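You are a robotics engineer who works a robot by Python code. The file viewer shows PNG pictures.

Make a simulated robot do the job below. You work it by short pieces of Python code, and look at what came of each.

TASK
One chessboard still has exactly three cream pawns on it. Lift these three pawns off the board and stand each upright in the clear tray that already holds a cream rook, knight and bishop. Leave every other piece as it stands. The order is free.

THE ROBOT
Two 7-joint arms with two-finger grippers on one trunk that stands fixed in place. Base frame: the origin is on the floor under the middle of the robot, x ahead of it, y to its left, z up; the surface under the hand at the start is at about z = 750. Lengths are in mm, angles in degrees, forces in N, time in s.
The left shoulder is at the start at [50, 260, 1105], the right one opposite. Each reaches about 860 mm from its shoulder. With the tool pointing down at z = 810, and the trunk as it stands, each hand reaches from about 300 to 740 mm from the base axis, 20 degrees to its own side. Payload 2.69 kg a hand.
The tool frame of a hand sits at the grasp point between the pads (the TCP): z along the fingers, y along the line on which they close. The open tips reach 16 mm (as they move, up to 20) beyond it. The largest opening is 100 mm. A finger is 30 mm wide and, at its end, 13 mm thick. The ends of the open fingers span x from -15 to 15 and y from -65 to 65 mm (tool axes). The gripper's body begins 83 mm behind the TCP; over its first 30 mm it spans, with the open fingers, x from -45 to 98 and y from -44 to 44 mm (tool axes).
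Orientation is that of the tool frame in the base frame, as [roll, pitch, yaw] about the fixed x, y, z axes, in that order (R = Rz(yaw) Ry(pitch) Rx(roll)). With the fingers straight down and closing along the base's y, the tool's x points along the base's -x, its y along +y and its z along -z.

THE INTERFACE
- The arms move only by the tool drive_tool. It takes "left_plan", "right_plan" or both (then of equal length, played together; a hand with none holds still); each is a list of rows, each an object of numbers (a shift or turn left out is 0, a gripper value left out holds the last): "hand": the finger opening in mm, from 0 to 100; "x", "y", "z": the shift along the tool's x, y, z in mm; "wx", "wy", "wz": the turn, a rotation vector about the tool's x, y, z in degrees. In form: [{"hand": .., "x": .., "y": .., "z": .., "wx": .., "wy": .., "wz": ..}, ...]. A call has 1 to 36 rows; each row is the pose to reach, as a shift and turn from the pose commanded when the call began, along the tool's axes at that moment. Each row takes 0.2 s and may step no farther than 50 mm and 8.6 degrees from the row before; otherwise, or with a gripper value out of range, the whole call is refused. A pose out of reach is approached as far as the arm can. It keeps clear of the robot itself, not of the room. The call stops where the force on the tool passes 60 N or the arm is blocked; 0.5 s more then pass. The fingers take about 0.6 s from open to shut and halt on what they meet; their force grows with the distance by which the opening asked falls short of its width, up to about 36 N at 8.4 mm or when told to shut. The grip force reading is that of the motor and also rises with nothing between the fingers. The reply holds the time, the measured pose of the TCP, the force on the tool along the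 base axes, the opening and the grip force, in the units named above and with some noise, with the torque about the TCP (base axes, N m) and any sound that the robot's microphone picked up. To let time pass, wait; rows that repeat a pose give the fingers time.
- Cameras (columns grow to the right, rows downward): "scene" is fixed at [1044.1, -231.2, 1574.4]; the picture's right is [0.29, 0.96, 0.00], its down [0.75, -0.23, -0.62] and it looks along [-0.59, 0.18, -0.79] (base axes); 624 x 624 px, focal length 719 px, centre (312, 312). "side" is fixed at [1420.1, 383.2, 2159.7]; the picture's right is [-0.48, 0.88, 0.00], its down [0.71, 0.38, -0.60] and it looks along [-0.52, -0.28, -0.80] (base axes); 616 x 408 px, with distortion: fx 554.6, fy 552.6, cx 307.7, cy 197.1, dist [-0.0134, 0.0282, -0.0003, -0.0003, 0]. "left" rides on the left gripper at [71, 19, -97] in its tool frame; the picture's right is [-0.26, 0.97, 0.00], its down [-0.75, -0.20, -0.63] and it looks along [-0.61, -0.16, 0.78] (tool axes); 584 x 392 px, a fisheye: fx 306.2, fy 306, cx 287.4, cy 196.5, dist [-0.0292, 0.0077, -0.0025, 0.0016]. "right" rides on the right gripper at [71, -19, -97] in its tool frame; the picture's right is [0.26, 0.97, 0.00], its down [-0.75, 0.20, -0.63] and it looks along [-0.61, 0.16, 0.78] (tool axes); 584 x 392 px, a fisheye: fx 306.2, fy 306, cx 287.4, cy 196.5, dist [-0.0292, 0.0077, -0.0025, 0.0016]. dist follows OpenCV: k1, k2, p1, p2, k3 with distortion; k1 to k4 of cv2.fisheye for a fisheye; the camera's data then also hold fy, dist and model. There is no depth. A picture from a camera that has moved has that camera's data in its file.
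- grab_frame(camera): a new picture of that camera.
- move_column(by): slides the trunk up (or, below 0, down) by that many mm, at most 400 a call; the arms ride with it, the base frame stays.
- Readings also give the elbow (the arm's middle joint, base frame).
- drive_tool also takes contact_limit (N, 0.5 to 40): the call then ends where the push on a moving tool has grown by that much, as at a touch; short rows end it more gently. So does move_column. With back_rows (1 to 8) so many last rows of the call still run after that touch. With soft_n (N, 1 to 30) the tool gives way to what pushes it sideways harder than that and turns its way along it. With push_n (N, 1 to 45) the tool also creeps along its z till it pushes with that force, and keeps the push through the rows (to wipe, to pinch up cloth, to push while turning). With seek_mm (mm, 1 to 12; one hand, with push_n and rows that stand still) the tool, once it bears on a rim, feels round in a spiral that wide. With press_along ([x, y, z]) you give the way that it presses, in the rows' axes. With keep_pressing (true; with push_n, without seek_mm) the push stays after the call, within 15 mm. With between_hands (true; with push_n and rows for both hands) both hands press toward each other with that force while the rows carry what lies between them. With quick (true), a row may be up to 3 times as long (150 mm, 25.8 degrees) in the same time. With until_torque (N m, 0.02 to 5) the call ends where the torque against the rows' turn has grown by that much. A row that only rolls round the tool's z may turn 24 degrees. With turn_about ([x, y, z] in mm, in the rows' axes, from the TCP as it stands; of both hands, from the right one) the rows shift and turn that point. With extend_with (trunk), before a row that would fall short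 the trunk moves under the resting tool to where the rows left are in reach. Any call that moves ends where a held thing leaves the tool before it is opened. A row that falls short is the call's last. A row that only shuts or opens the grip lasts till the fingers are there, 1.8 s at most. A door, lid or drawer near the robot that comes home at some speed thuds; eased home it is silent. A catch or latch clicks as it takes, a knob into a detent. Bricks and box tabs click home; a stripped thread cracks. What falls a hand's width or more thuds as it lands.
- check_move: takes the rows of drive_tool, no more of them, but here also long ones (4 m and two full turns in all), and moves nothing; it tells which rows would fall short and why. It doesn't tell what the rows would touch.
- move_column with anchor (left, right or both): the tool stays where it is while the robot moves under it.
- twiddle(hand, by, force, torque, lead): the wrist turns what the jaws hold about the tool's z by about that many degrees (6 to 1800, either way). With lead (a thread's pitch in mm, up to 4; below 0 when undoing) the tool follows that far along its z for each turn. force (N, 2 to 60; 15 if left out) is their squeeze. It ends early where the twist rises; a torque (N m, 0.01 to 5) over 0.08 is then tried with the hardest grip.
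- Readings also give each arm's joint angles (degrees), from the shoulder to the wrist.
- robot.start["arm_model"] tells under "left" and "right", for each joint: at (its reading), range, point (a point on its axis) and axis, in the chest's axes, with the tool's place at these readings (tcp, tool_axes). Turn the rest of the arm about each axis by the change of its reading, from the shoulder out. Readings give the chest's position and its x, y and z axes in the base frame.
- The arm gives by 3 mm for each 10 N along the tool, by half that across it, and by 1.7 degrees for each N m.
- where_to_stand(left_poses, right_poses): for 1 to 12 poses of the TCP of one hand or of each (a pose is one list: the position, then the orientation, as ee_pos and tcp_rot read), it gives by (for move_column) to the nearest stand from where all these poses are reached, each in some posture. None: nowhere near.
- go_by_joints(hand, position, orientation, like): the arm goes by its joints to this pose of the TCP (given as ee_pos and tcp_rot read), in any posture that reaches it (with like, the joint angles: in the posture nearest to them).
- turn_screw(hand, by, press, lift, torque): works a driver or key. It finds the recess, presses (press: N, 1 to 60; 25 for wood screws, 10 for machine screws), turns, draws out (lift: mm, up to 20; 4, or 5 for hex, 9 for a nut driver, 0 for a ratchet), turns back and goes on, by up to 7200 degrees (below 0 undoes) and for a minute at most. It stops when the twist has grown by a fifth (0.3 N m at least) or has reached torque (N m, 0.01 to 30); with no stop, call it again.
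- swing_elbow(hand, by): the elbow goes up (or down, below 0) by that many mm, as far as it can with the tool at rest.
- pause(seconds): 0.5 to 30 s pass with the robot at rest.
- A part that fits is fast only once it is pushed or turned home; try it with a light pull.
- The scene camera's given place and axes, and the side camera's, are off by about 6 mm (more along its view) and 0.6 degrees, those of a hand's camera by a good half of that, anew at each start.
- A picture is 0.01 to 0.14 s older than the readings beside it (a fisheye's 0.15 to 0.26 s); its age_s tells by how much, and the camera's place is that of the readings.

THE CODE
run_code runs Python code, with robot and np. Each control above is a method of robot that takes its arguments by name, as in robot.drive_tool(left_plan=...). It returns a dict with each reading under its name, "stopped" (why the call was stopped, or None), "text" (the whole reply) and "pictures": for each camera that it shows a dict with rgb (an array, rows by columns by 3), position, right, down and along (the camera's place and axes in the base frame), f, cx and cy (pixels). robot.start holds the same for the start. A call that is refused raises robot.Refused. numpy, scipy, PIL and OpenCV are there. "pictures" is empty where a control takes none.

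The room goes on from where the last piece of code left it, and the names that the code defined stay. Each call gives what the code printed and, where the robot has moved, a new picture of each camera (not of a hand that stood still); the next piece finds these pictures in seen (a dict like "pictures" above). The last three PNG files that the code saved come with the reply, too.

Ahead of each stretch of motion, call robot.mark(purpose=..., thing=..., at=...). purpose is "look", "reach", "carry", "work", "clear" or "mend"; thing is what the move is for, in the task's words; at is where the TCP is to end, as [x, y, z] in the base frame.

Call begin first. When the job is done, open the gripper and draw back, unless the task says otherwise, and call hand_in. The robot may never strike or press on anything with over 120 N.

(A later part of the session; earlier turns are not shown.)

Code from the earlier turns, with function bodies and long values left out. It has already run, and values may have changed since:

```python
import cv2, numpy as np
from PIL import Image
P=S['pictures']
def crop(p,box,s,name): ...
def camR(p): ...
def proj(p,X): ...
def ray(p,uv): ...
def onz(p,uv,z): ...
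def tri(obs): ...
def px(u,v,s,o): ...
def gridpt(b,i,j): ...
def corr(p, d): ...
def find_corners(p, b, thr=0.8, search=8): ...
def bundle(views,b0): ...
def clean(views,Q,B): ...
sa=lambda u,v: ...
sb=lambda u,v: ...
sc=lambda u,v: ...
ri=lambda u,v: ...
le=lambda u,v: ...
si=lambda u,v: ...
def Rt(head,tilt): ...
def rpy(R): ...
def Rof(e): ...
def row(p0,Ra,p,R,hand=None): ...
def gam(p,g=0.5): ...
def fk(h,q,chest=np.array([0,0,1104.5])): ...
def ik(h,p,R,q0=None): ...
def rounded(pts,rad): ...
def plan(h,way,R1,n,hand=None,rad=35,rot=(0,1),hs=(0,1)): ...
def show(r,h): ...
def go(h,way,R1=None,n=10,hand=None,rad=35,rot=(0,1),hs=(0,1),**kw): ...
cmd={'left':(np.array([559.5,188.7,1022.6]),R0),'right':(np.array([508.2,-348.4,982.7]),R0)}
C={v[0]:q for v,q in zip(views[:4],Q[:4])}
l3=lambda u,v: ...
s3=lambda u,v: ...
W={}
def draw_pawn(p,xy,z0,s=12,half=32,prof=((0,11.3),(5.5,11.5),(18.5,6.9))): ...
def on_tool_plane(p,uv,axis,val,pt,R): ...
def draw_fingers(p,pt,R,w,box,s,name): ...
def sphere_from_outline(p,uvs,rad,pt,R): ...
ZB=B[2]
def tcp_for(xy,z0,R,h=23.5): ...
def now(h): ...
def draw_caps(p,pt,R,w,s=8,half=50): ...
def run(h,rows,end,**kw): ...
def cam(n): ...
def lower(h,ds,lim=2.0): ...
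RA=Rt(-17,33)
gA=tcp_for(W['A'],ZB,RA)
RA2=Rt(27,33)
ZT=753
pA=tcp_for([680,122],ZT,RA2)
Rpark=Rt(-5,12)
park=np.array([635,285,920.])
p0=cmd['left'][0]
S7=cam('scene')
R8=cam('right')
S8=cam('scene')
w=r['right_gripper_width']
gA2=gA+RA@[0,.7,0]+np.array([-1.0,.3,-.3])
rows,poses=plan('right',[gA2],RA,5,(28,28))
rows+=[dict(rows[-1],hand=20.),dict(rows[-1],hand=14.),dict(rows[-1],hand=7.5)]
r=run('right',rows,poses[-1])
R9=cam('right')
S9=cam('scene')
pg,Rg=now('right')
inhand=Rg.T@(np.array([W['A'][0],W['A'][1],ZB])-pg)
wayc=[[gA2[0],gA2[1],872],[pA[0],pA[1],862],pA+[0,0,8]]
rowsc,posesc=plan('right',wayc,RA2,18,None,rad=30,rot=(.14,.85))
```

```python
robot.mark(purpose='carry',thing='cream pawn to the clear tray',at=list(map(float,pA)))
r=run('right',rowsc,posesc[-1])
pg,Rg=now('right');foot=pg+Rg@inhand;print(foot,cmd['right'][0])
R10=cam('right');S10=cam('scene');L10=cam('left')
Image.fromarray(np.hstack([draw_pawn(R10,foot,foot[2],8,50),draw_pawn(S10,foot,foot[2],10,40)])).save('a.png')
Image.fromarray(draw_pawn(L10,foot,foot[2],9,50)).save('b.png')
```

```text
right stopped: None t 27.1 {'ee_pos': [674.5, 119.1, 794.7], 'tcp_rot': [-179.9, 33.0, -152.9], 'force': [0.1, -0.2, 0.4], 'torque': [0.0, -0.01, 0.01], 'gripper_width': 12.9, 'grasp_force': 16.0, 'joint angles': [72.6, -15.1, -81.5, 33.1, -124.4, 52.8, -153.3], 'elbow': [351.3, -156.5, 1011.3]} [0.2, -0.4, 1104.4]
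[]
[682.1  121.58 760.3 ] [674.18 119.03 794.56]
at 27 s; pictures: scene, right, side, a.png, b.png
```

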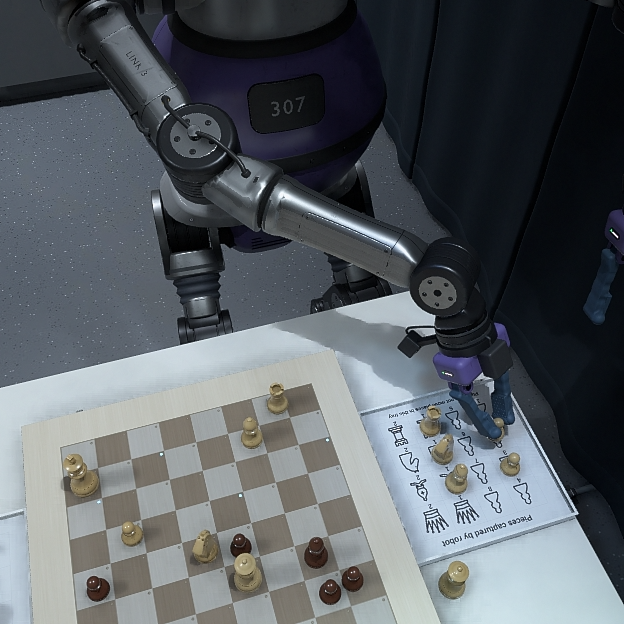

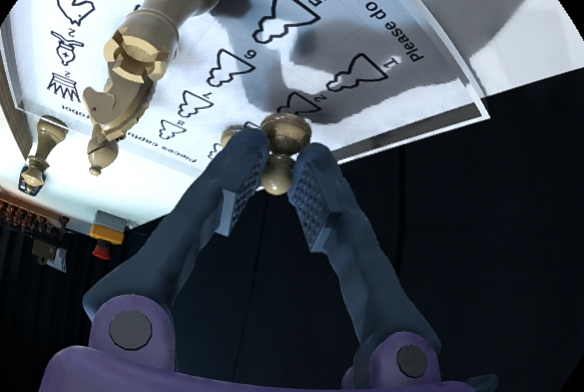

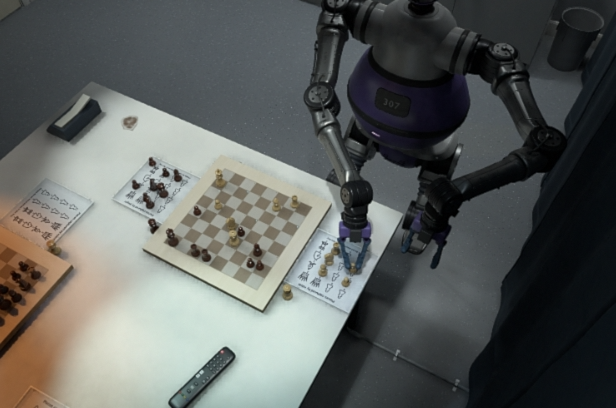

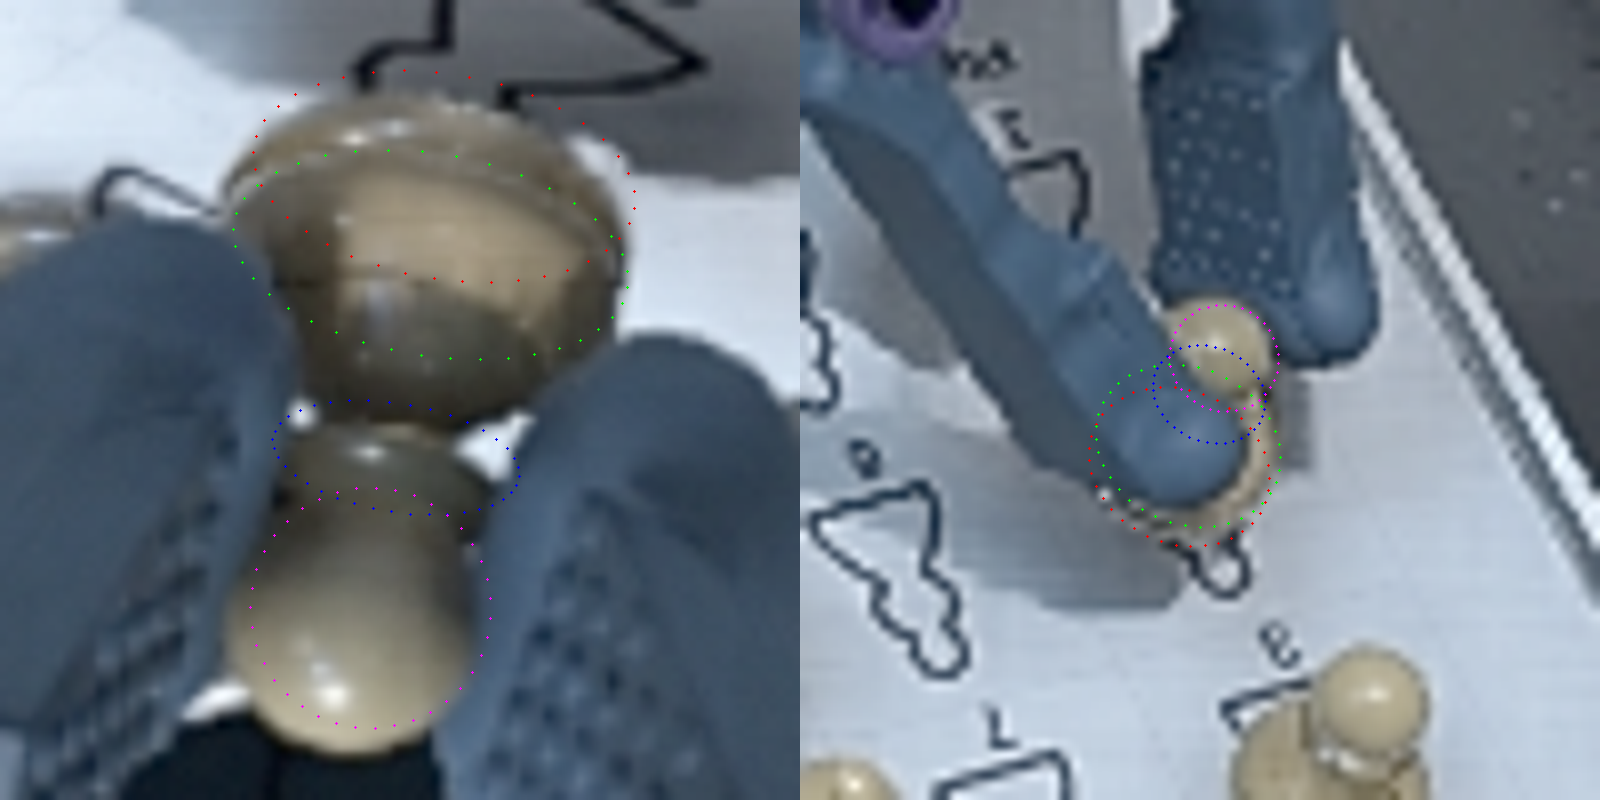

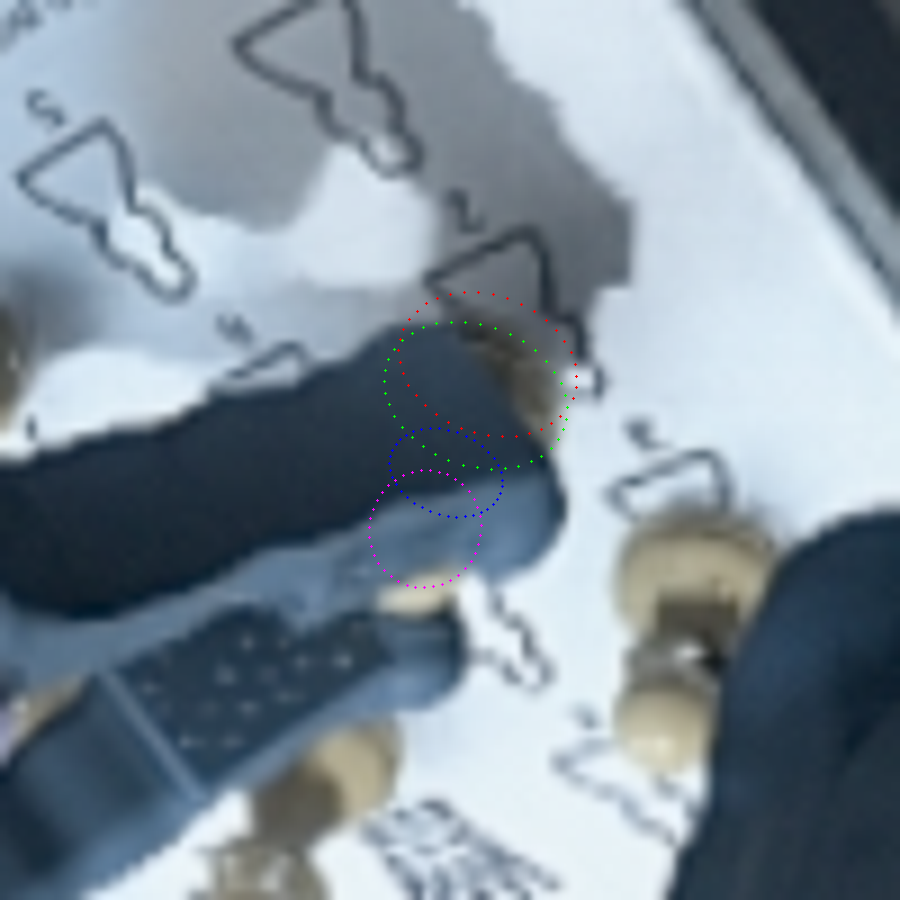

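```python
r=lower('right',[2.5,4.5,6,7,8,9,10,11])
pg,Rg=now('right');foot=pg+Rg@inhand;print(foot)
R10=cam('right');S10=cam('scene')
Image.fromarray(np.hstack([draw_pawn(R10,foot,foot[2],8,50),draw_pawn(S10,foot,foot[2],10,40)])).save('a.png')
RC=Rt(-12,23);gC=tcp_for(W['C'],ZB,RC);RC2=Rt(26,23);pC=tcp_for([637,122],ZT,RC2)
p0=cmd['right'][0]
wayr=[p0+[0,0,85],gC+[0,0,80],gC+[0,0,33]]
rowsr,posesr=plan('right',wayr,RC,19,(28,28),rad=30,rot=(.12,.8))
print(np.array([p for p,_ in posesr]))
print(robot.check_move(right_plan=rowsr+[row(*cmd['right'],*a) for a in [(gC,RC),(gC+[0,0,80],RC),(pC+[0,0,80],RC2),(pC-[0,0,3],RC2)]])['text'])
# clearance of the hand's parts to the tops of the pieces
obst={k:W[k]+[0,0,2] for k in('rook','bishop','king','queen','dark pawn','dark pawn2','tray rook','tray bishop')}
obst['knight']=onz(C['scene'],px(820,510,5,(40,430)),820)
boxes={'fingers':([-15,-36,-83],[15,36,20]),'body':([-45,-50,-125],[98,50,-83])}
def clear(poses,held=False):
    out={}
    for (pa,Ra),(pb,Rb) in zip(poses[:-1],poses[1:]):
      for t in np.linspace(0,1,5):
        p=pa+(pb-pa)*t;R=Ra if t<.5 else Rb
        for k,X in obst.items():
            u=R.T@(X-p)
            d=min(np.linalg.norm(u-np.clip(u,*b)) for b in boxes.values())
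            if held: d=min(d,np.linalg.norm(X-(p+R@[0,0,12]-[0,0,23.5]))-11)
            out[k]=min(out.get(k,1e9),round(float(d)))
    return out
print(clear(posesr+[(gC,RC)]))
```

```text
right stopped: stopped in row 8 (right hand): the force on the tool changed by as much as was asked; the commanded pose now lies on the row's line, as far along as the tool got t 29.2 {'ee_pos': [674.2, 120.1, 786.6], 'tcp_rot': [-179.9, 33.0, -152.9], 'force': [-0.7, 0.2, 0.3], 'torque': [0.05, -0.04, -0.02], 'gripper_width': 12.9, 'grasp_force': 15.3, 'joint angles': [71.9, -15.8, -81.8, 31.6, -124.4, 51.6, -153.7], 'elbow': [347.6, -151.3, 1009.9]} [0.2, -0.4, 1104.4]
[]
[681.8  122.58 752.2 ]
[[ 674.2   120.1   791.12]
 [ 674.2   120.1   804.03]
 [ 674.2   120.1   824.34]
 [ 674.22  119.18  851.01]
 [ 674.61   97.55  871.8 ]
 [ 675.27   61.03  873.56]
 [ 675.99   21.01  874.89]
 [ 676.76  -21.47  876.3 ]
 [ 677.56  -65.44  877.76]
 [ 678.36 -109.89  879.24]
 [ 679.16 -153.86  880.7 ]
 [ 679.93 -196.34  882.11]
 [ 680.65 -236.36  883.43]
 [ 681.32 -272.92  884.65]
 [ 681.9  -305.06  885.65]
 [ 682.33 -329.13  876.65]
 [ 682.4  -332.86  857.07]
 [ 682.4  -332.86  844.16]
 [ 682.4  -332.86  839.64]]
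every row is in reach
{'rook': 90, 'bishop': 74, 'king': 24, 'queen': 74, 'dark pawn': 40, 'dark pawn2': 75, 'tray rook': 35, 'tray bishop': 51, 'knight': 50}
at 29 s; pictures: scene, right, side, a.png
```

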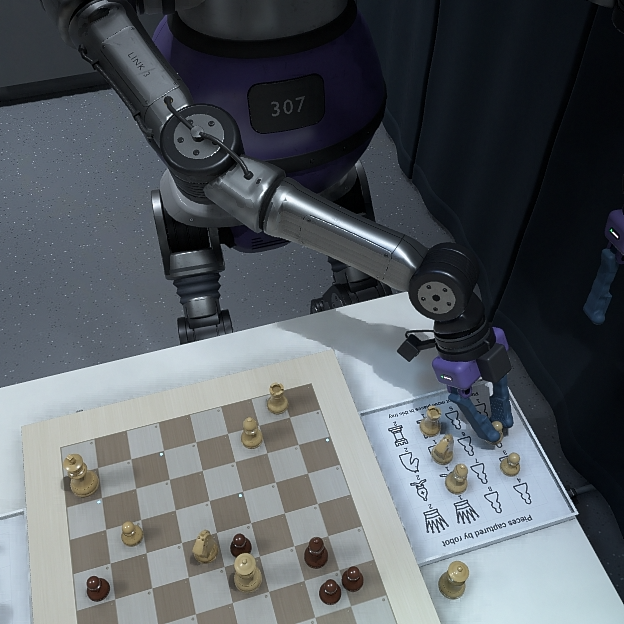

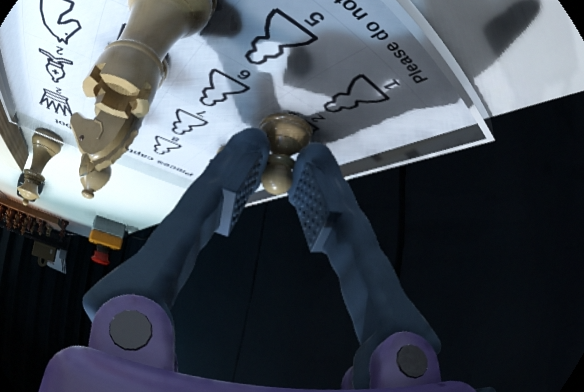

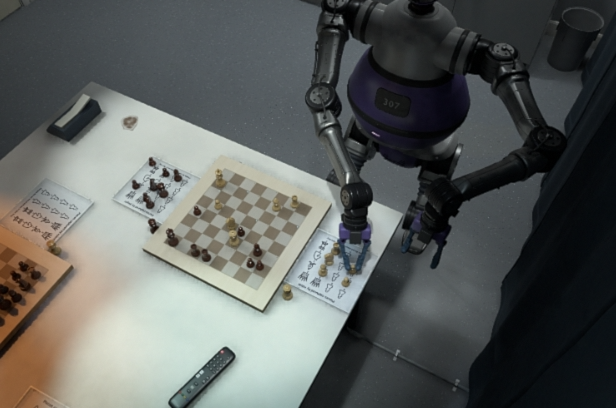

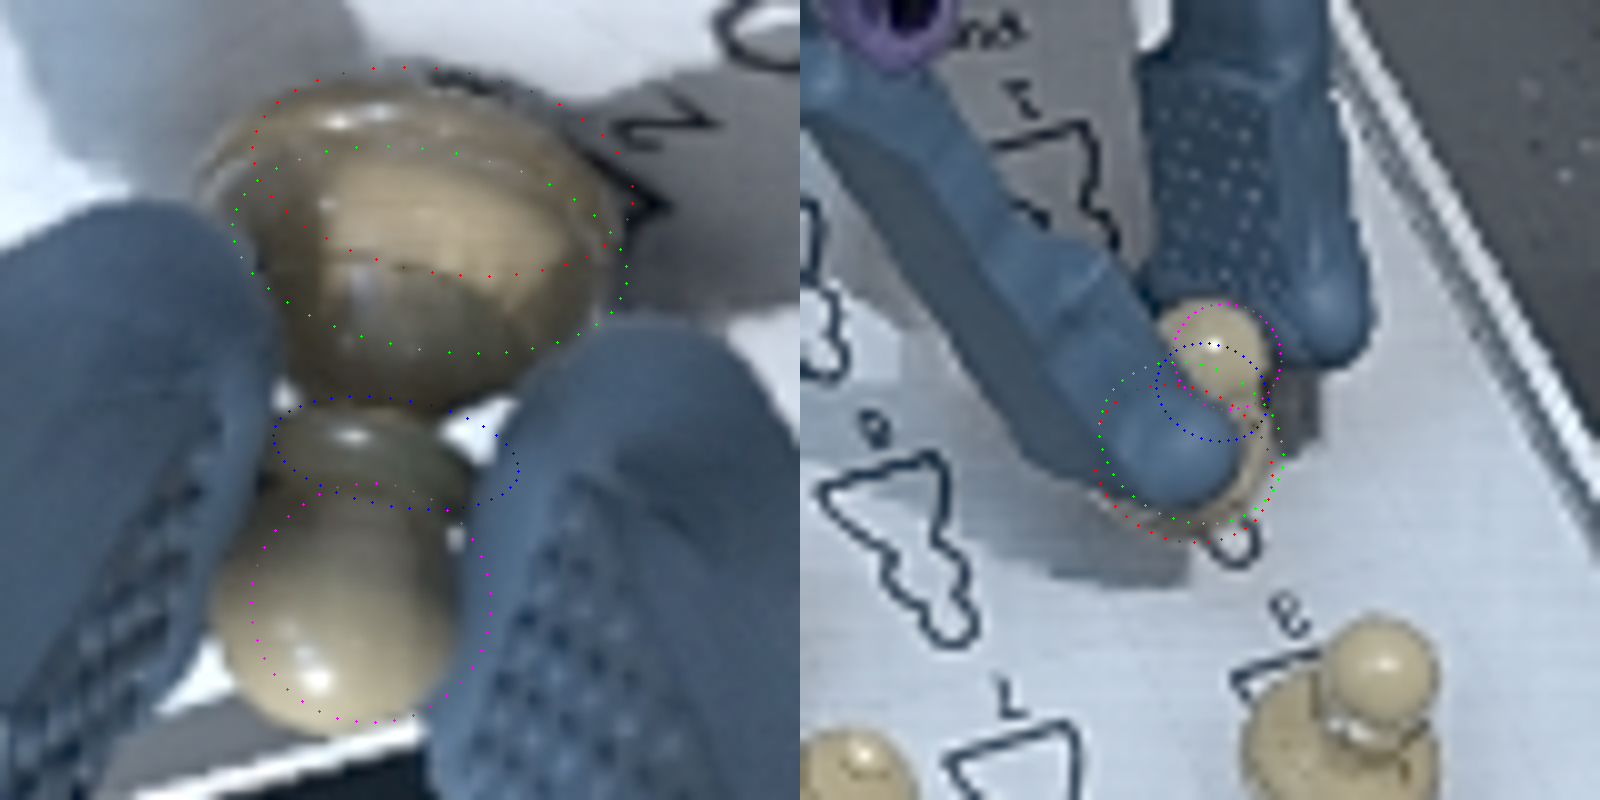

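```python
robot.mark(purpose='clear',thing='cream pawn in the clear tray',at=list(map(float,cmd['right'][0])))
r=run('right',[dict(hand=15.),dict(hand=22.),dict(hand=28.)],cmd['right'])
assert r['stopped'] is None and r['right_gripper_width']>25
robot.mark(purpose='reach',thing='last cream pawn on the board',at=list(map(float,gC)))
r=run('right',rowsr,posesr[-1])
R8=cam('right');S8=cam('scene')
Image.fromarray(np.hstack([draw_pawn(R8,W['C'],ZB,8,50),draw_pawn(S8,W['C'],ZB,16,25)])).save('a.png')
w=r['right_gripper_width']
Image.fromarray(np.hstack([draw_caps(R8,*now('right'),w,4,100),draw_caps(S8,*now('right'),w,10,40)])).save('b.png')
print(cmd['right'][0],rpy(RC))
```

```text
right stopped: None t 29.9 {'ee_pos': [674.2, 120.2, 786.6], 'tcp_rot': [-179.9, 33.0, -152.9], 'force': [0.5, 0.5, 0.3], 'mean force': [-0.23, 0.03, 0.14], 'torque': [-0.01, -0.02, 0.05], 'gripper_width': 27.4, 'grasp_force': 0.1, 'joint angles': [71.9, -15.8, -81.8, 31.6, -124.4, 51.6, -153.7], 'elbow': [347.6, -151.3, 1009.9]} [0.2, -0.4, 1104.4]
[]
right stopped: None t 34.1 {'ee_pos': [681.5, -333.4, 837.6], 'tcp_rot': [180.0, 22.8, 167.9], 'force': [-0.4, -1.2, 0.2], 'torque': [-0.01, 0.0, 0.03], 'gripper_width': 27.4, 'grasp_force': 0.2, 'joint angles': [74.2, 38.1, -75.5, 67.5, -118.3, 72.2, -137.5], 'elbow': [314.1, -448.8, 1036.6]} [0.2, -0.4, 1104.6]
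[]
[ 682.4  -332.86  839.64] [-180.   23.  168.]
at 34 s; pictures: scene, right, side, a.png, b.png
```

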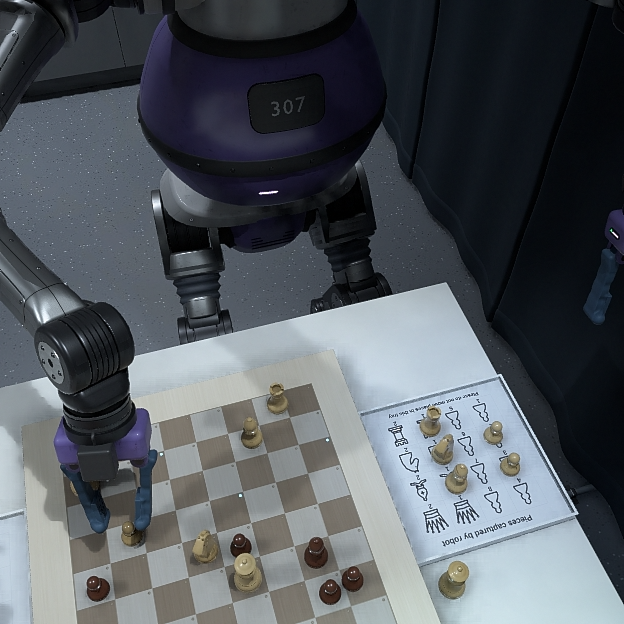

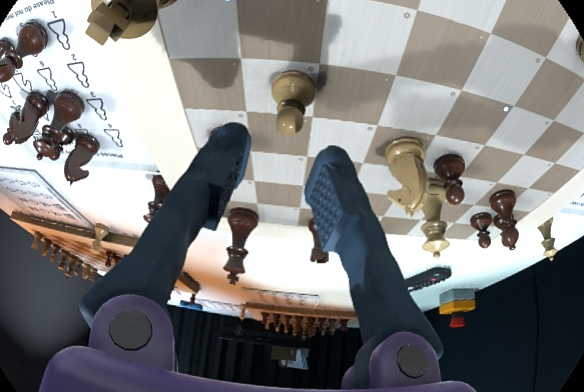

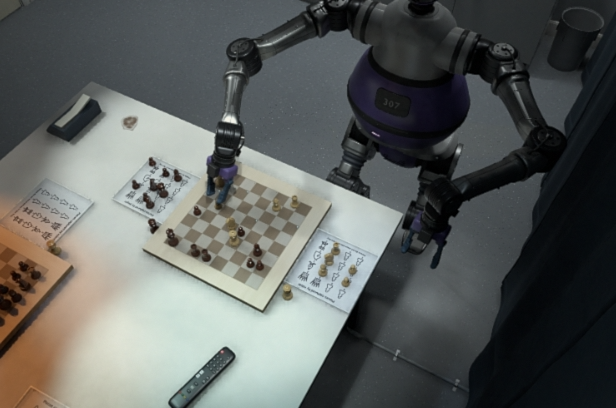

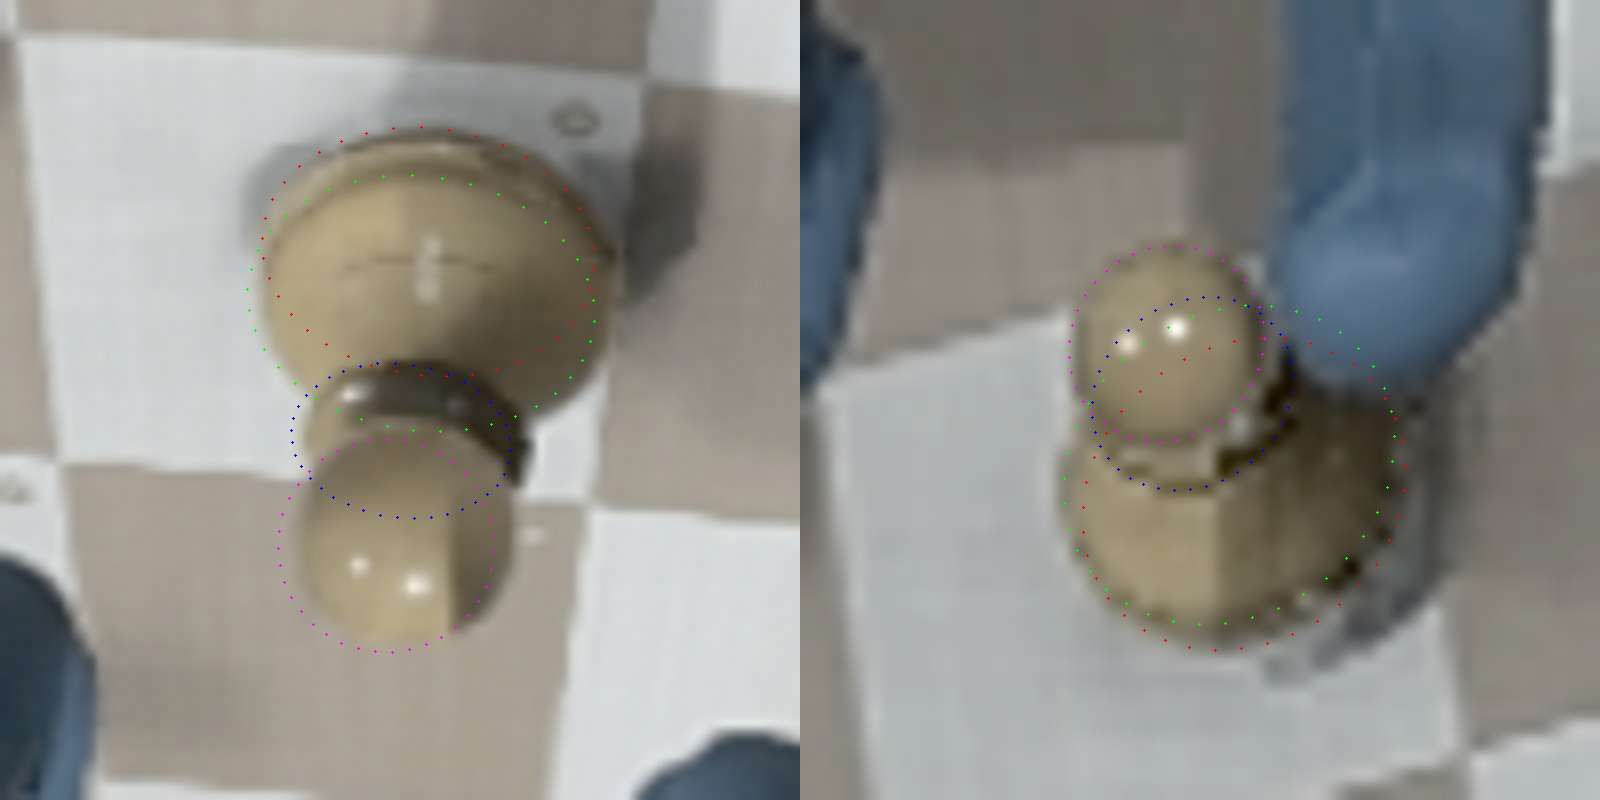

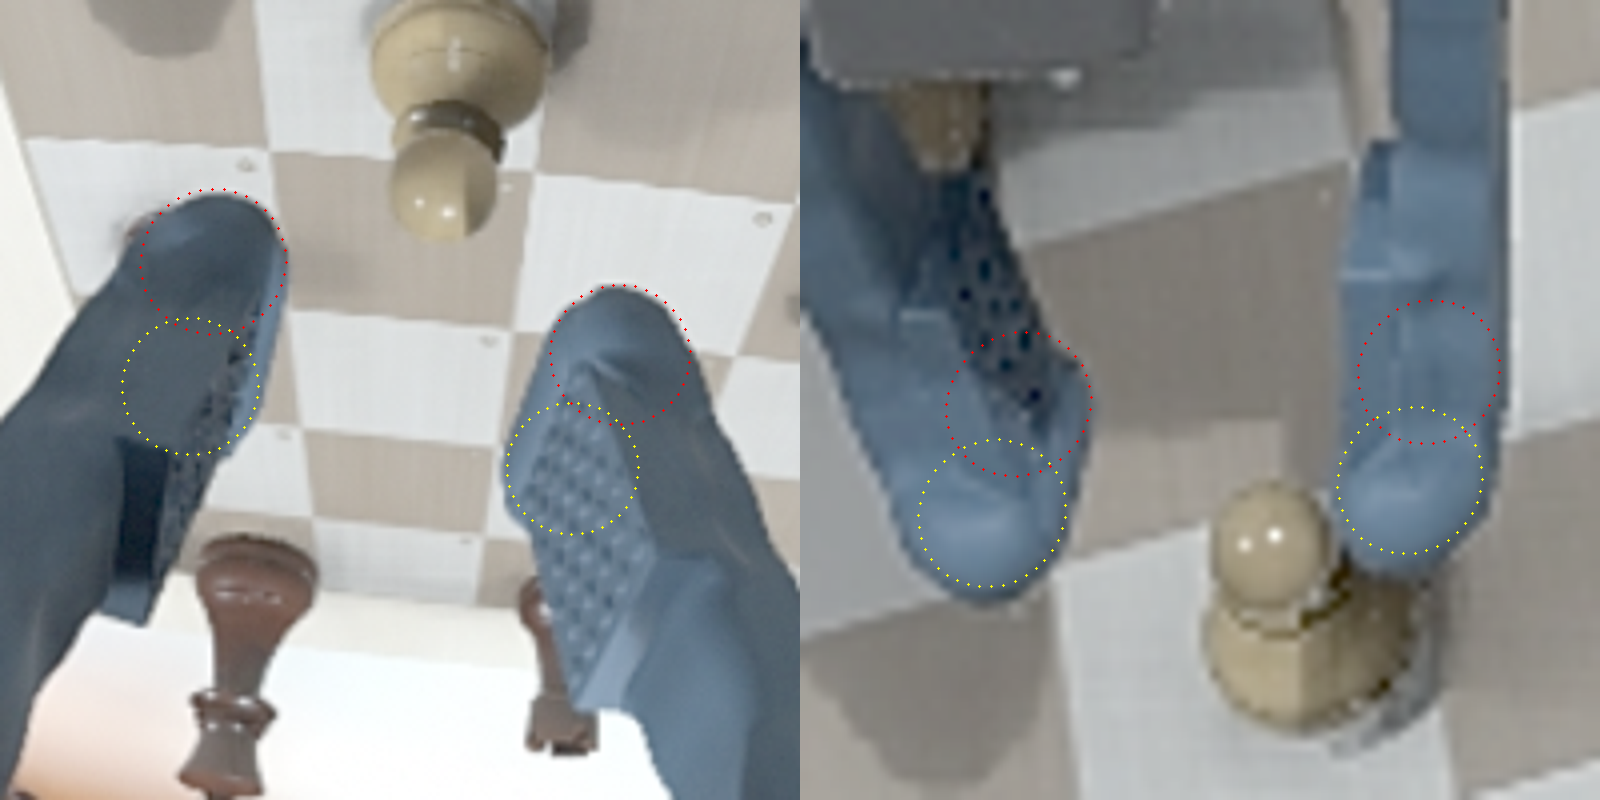

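```python
gC2=gC+RC@[0,1.2,0]+np.array([0,0,1.5])
rows,poses=plan('right',[gC2],RC,5,(28,28))
rows+=[dict(rows[-1],hand=20.),dict(rows[-1],hand=14.),dict(rows[-1],hand=7.5)]
r=run('right',rows,poses[-1])
R9=cam('right');S9=cam('scene')
Image.fromarray(np.hstack([draw_pawn(R9,W['C'],ZB,8,50),draw_pawn(S9,W['C'],ZB,16,25)])).save('a.png')
pg,Rg=now('right');inhand=Rg.T@(np.array([W['C'][0],W['C'][1],ZB])-pg)
wayc=[[gC2[0],gC2[1],882],[pC[0],pC[1],870],pC+[0,0,8]]
rowsc,posesc=plan('right',wayc,RC2,21,None,rad=30,rot=(.14,.85))
print(robot.check_move(right_plan=rowsc+[row(*cmd['right'],pC-[0,0,3],RC2)])['text'])
obst['pawn2']=onz(S9,(496,426),780)+[0,0,0];print(obst['pawn2'])
print(clear(posesc+[(pC,RC2)],True))
crop(S9,(400,370,600,540),5,'b.png')
```

```text
right stopped: None t 36.5 {'ee_pos': [683.0, -331.8, 807.3], 'tcp_rot': [-180.0, 22.7, 167.9], 'force': [0.0, 0.2, 0.3], 'mean force': [-0.03, 0.17, -0.16], 'torque': [0.0, -0.02, 0.03], 'gripper_width': 12.3, 'grasp_force': 15.4, 'joint angles': [71.7, 37.1, -76.4, 65.5, -119.4, 68.9, -137.3], 'elbow': [313.3, -444.0, 1021.6]} [0.2, -0.4, 1104.6]
[]
every row is in reach
[680.93 119.92 780.  ]
{'rook': 89, 'bishop': 55, 'king': 29, 'queen': 80, 'dark pawn': 40, 'dark pawn2': 63, 'tray rook': 33, 'tray bishop': 76, 'knight': 42, 'pawn2': 22}
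at 37 s; pictures: scene, right, side, a.png, b.png
```

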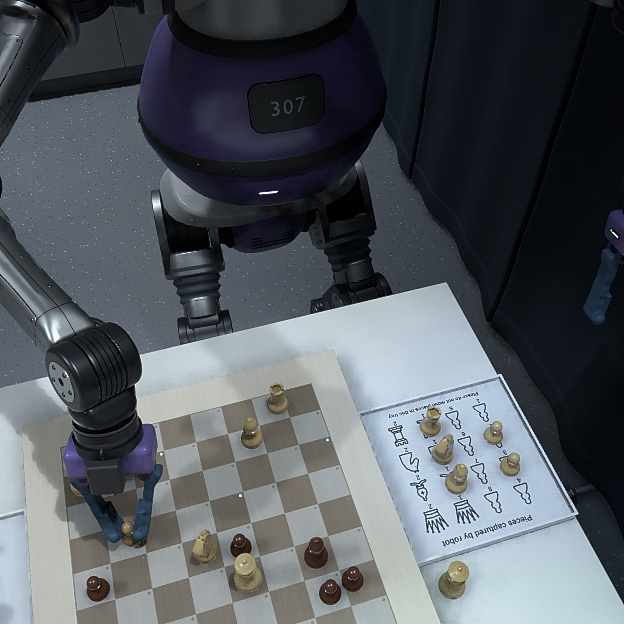

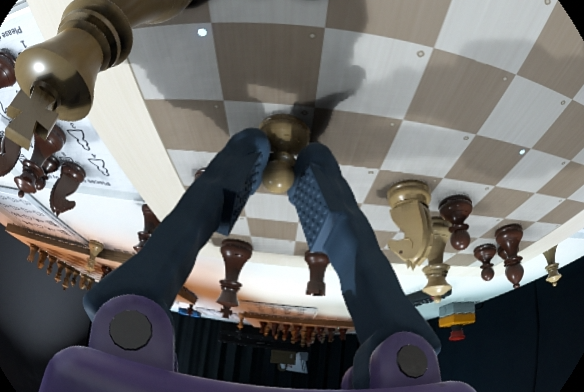

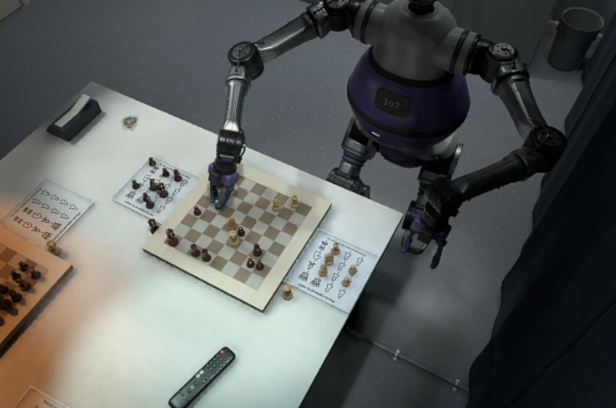

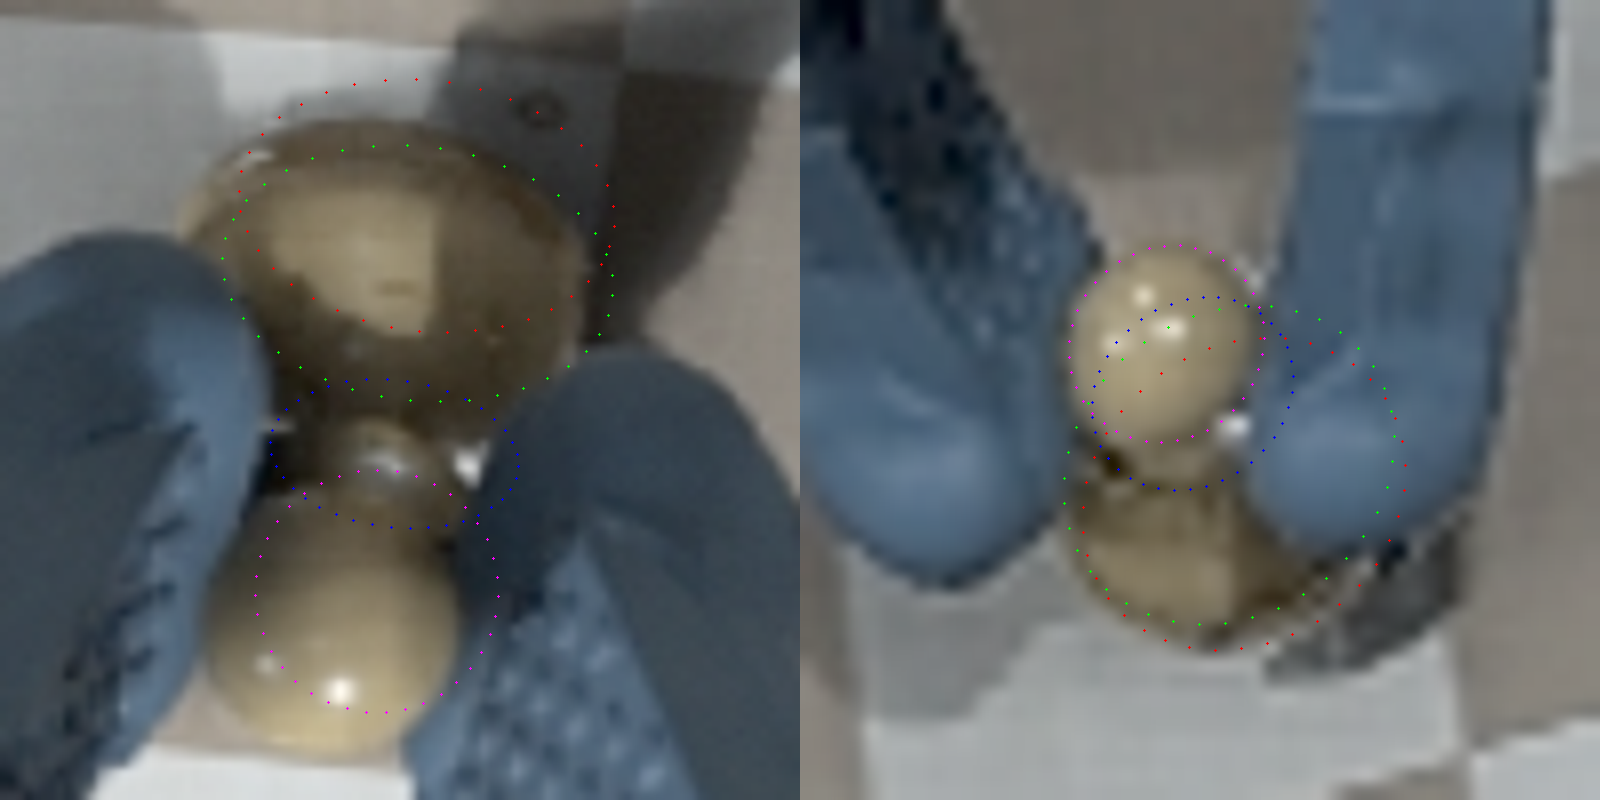

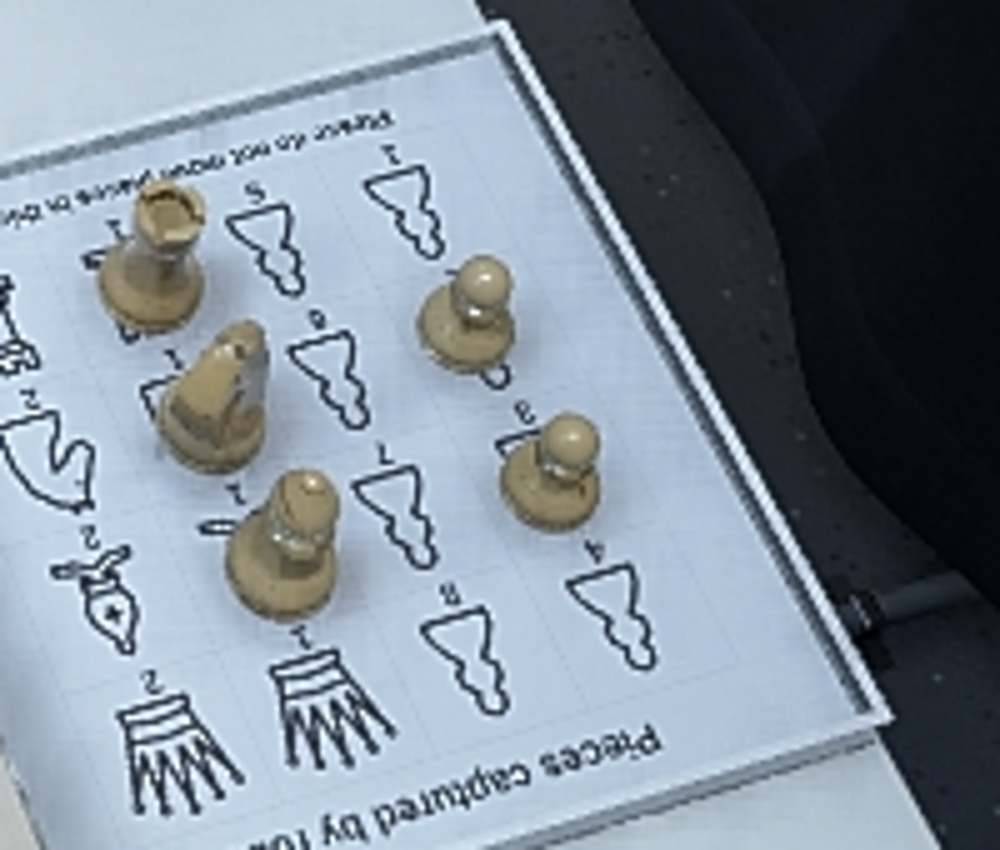

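```python
robot.mark(purpose='carry',thing='last cream pawn to the clear tray',at=list(map(float,pC)))
r=run('right',rowsc,posesc[-1])
pg,Rg=now('right');foot=pg+Rg@inhand;print(foot,cmd['right'][0])
R10=cam('right');S10=cam('scene')
Image.fromarray(np.hstack([draw_pawn(R10,foot,foot[2],8,50),draw_pawn(S10,foot,foot[2],10,40)])).save('a.png')
```

```text
right stopped: None t 41.0 {'ee_pos': [632.1, 118.5, 793.5], 'tcp_rot': [179.8, 23.1, -154.3], 'force': [-0.2, 0.0, 0.4], 'torque': [0.0, 0.0, 0.01], 'gripper_width': 12.3, 'grasp_force': 15.1, 'joint angles': [73.7, -14.4, -82.7, 38.6, -119.9, 64.3, -149.9], 'elbow': [354.4, -158.7, 1017.0]} [-0.9, 0.6, 1103.9]
[]
[636.67 119.55 758.32] [632.79 119.94 795.55]
at 41 s; pictures: scene, right, side, a.png
```

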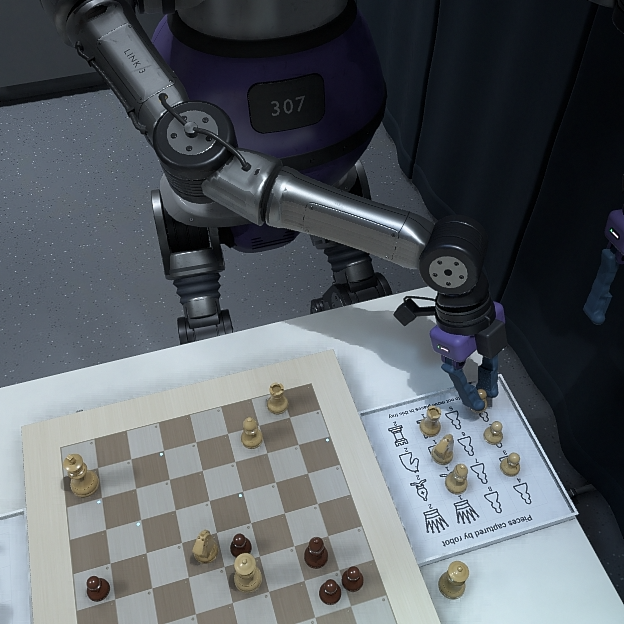

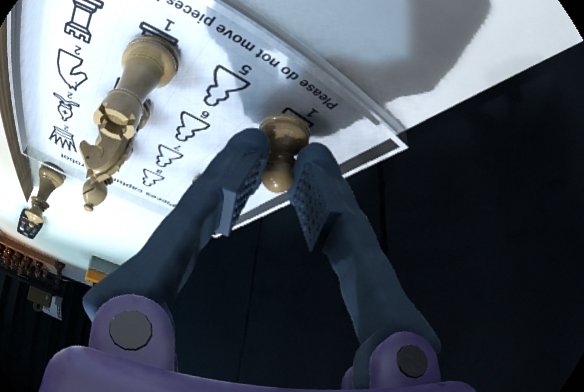

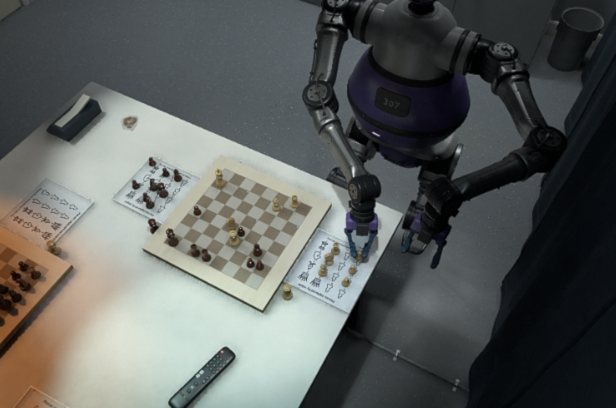

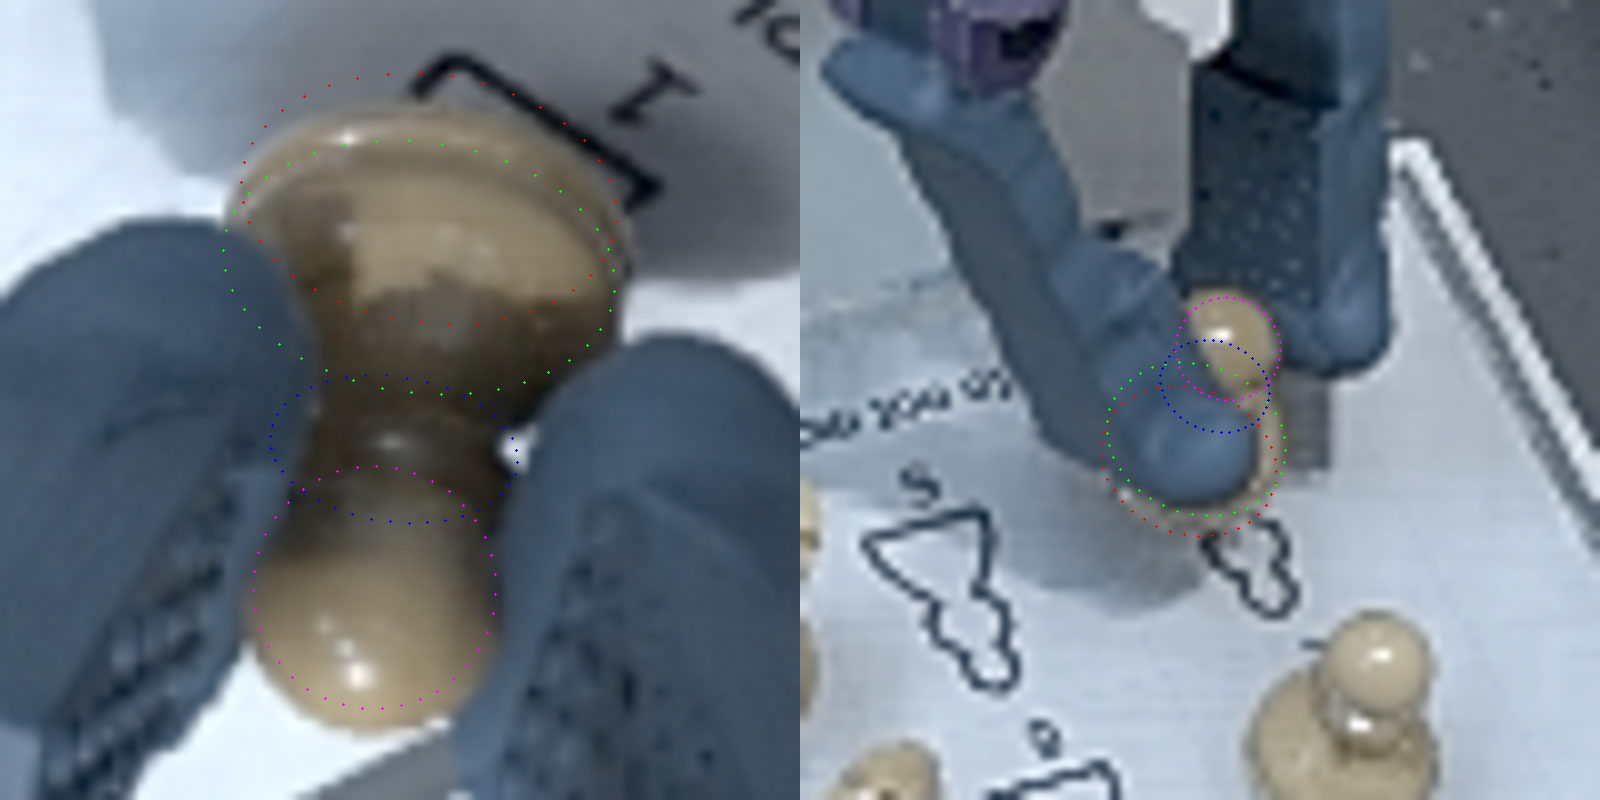

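```python
r=lower('right',[2,4,5,6,7,8,9,10,11])
pg,Rg=now('right');foot=pg+Rg@inhand;print(foot)
R10=cam('right');S10=cam('scene')
Image.fromarray(np.hstack([draw_pawn(R10,foot,foot[2],8,50),draw_pawn(S10,foot,foot[2],10,40)])).save('a.png')
p0=cmd['right'][0];endp=np.array([555,20,935.]);Rend=Rt(18,15)
rowse,posese=plan('right',[p0+[0,0,90],endp],Rend,11,(28,80),rad=35,rot=(.3,1),hs=(.3,1))
print(robot.check_move(right_plan=rowse)['text'],clear(posese))
```

```text
right stopped: stopped in row 9 (right hand): the force on the tool changed by as much as was asked; the commanded pose now lies on the row's line, as far along as the tool got t 43.3 {'ee_pos': [632.8, 118.5, 787.5], 'tcp_rot': [179.8, 23.1, -154.3], 'force': [0.3, 0.5, 0.0], 'torque': [0.02, 0.03, 0.0], 'gripper_width': 12.3, 'grasp_force': 15.0, 'joint angles': [73.2, -15.0, -82.9, 37.1, -119.9, 63.3, -150.6], 'elbow': [350.3, -156.6, 1016.9]} [-0.9, 0.6, 1103.9]
[]
[637.37 119.55 752.32]
every row is in reach {'rook': 151, 'bishop': 187, 'king': 371, 'queen': 296, 'dark pawn': 416, 'dark pawn2': 285, 'tray rook': 32, 'tray bishop': 75, 'knight': 300, 'pawn2': 22}
at 43 s; pictures: scene, right, side, a.png
```

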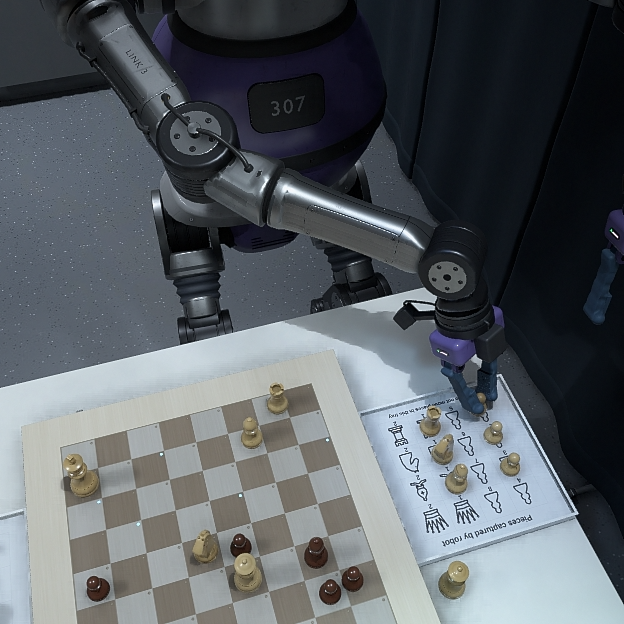

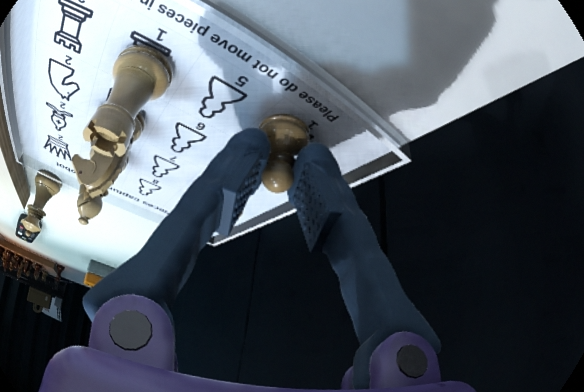

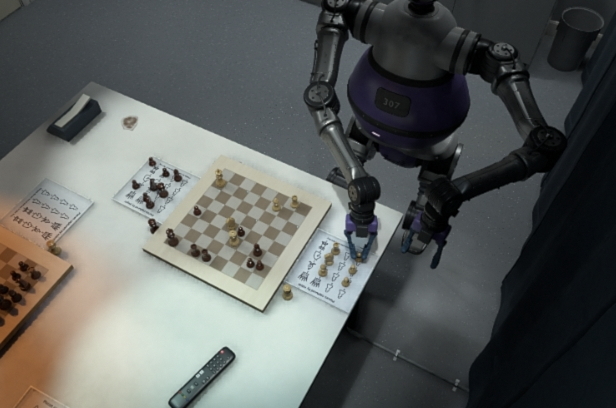

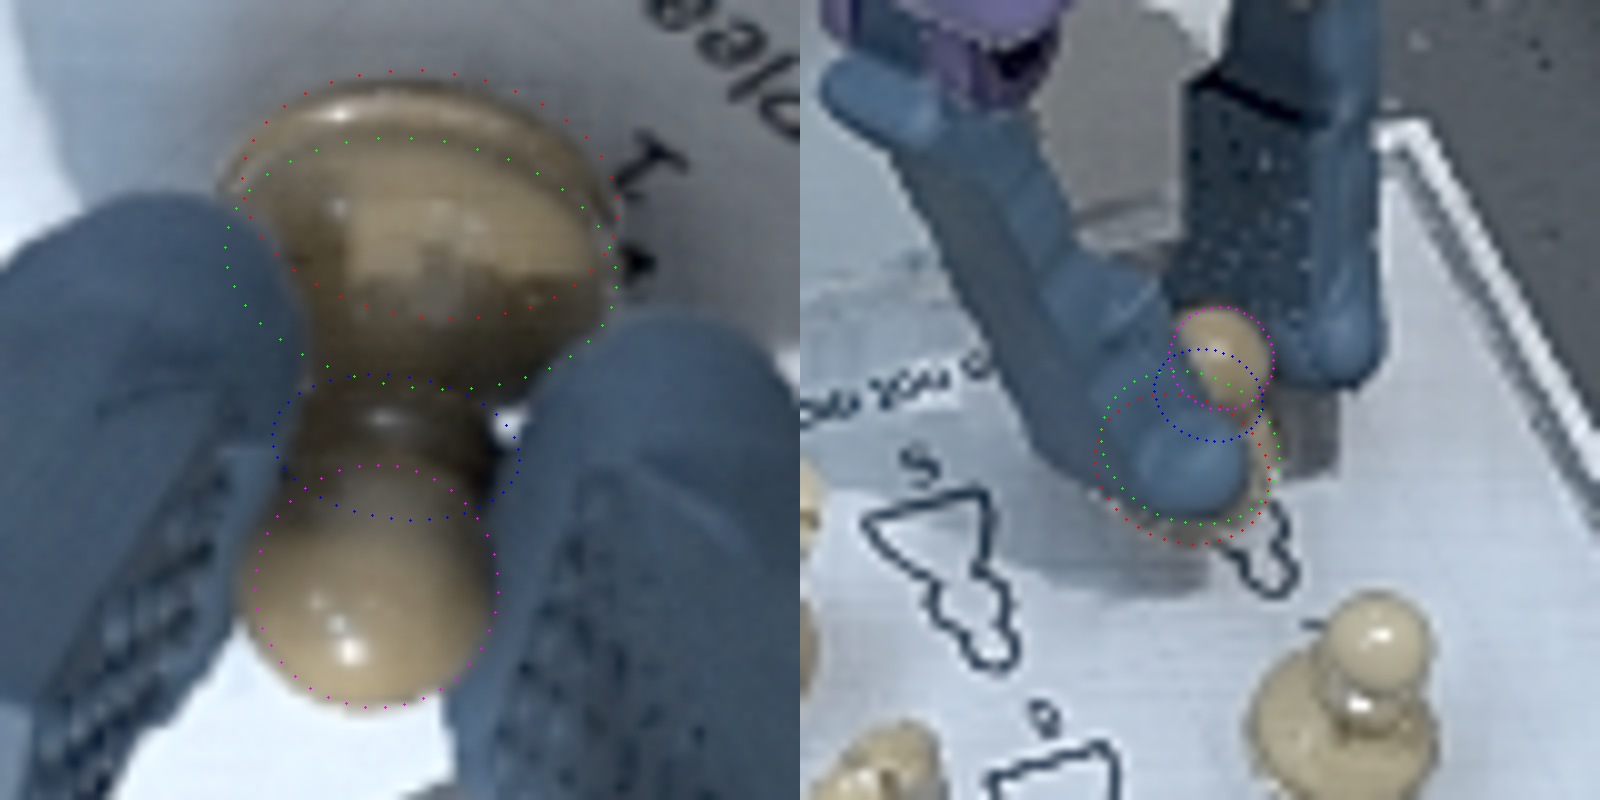

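```python
robot.mark(purpose='clear',thing='last cream pawn in the clear tray',at=list(map(float,endp)))
r=run('right',[dict(hand=15.),dict(hand=22.),dict(hand=28.)]+rowse,posese[-1])
SE=cam('scene');DE=cam('side')
crop(SE,(350,360,600,624),4,'a.png')
f=lambda p,b,s:np.array(Image.fromarray(p['rgb']).crop(b).resize(((b[2]-b[0])*s,(b[3]-b[1])*s),Image.BICUBIC))
Image.fromarray(np.vstack([f(P['scene'],(0,340,624,624),2),f(SE,(0,340,624,624),2)])).save('b.png')
Image.fromarray(np.vstack([f(P['side'],(0,140,400,340),3),f(DE,(0,140,400,340),3)])).save('c.png')
```

```text
right stopped: None t 46.8 {'ee_pos': [555.5, 22.3, 935.1], 'tcp_rot': [-179.8, 14.8, -161.9], 'force': [-0.6, -0.1, 0.3], 'torque': [0.02, -0.01, -0.01], 'gripper_width': 79.1, 'grasp_force': 0.1, 'joint angles': [83.9, 7.3, -76.4, 78.7, -110.2, 92.1, -129.7], 'elbow': [377.2, -285.0, 1073.6]} [-0.5, 0.1, 1103.4]
[]
at 47 s; pictures: scene, right, side, a.png, b.png, c.png
```

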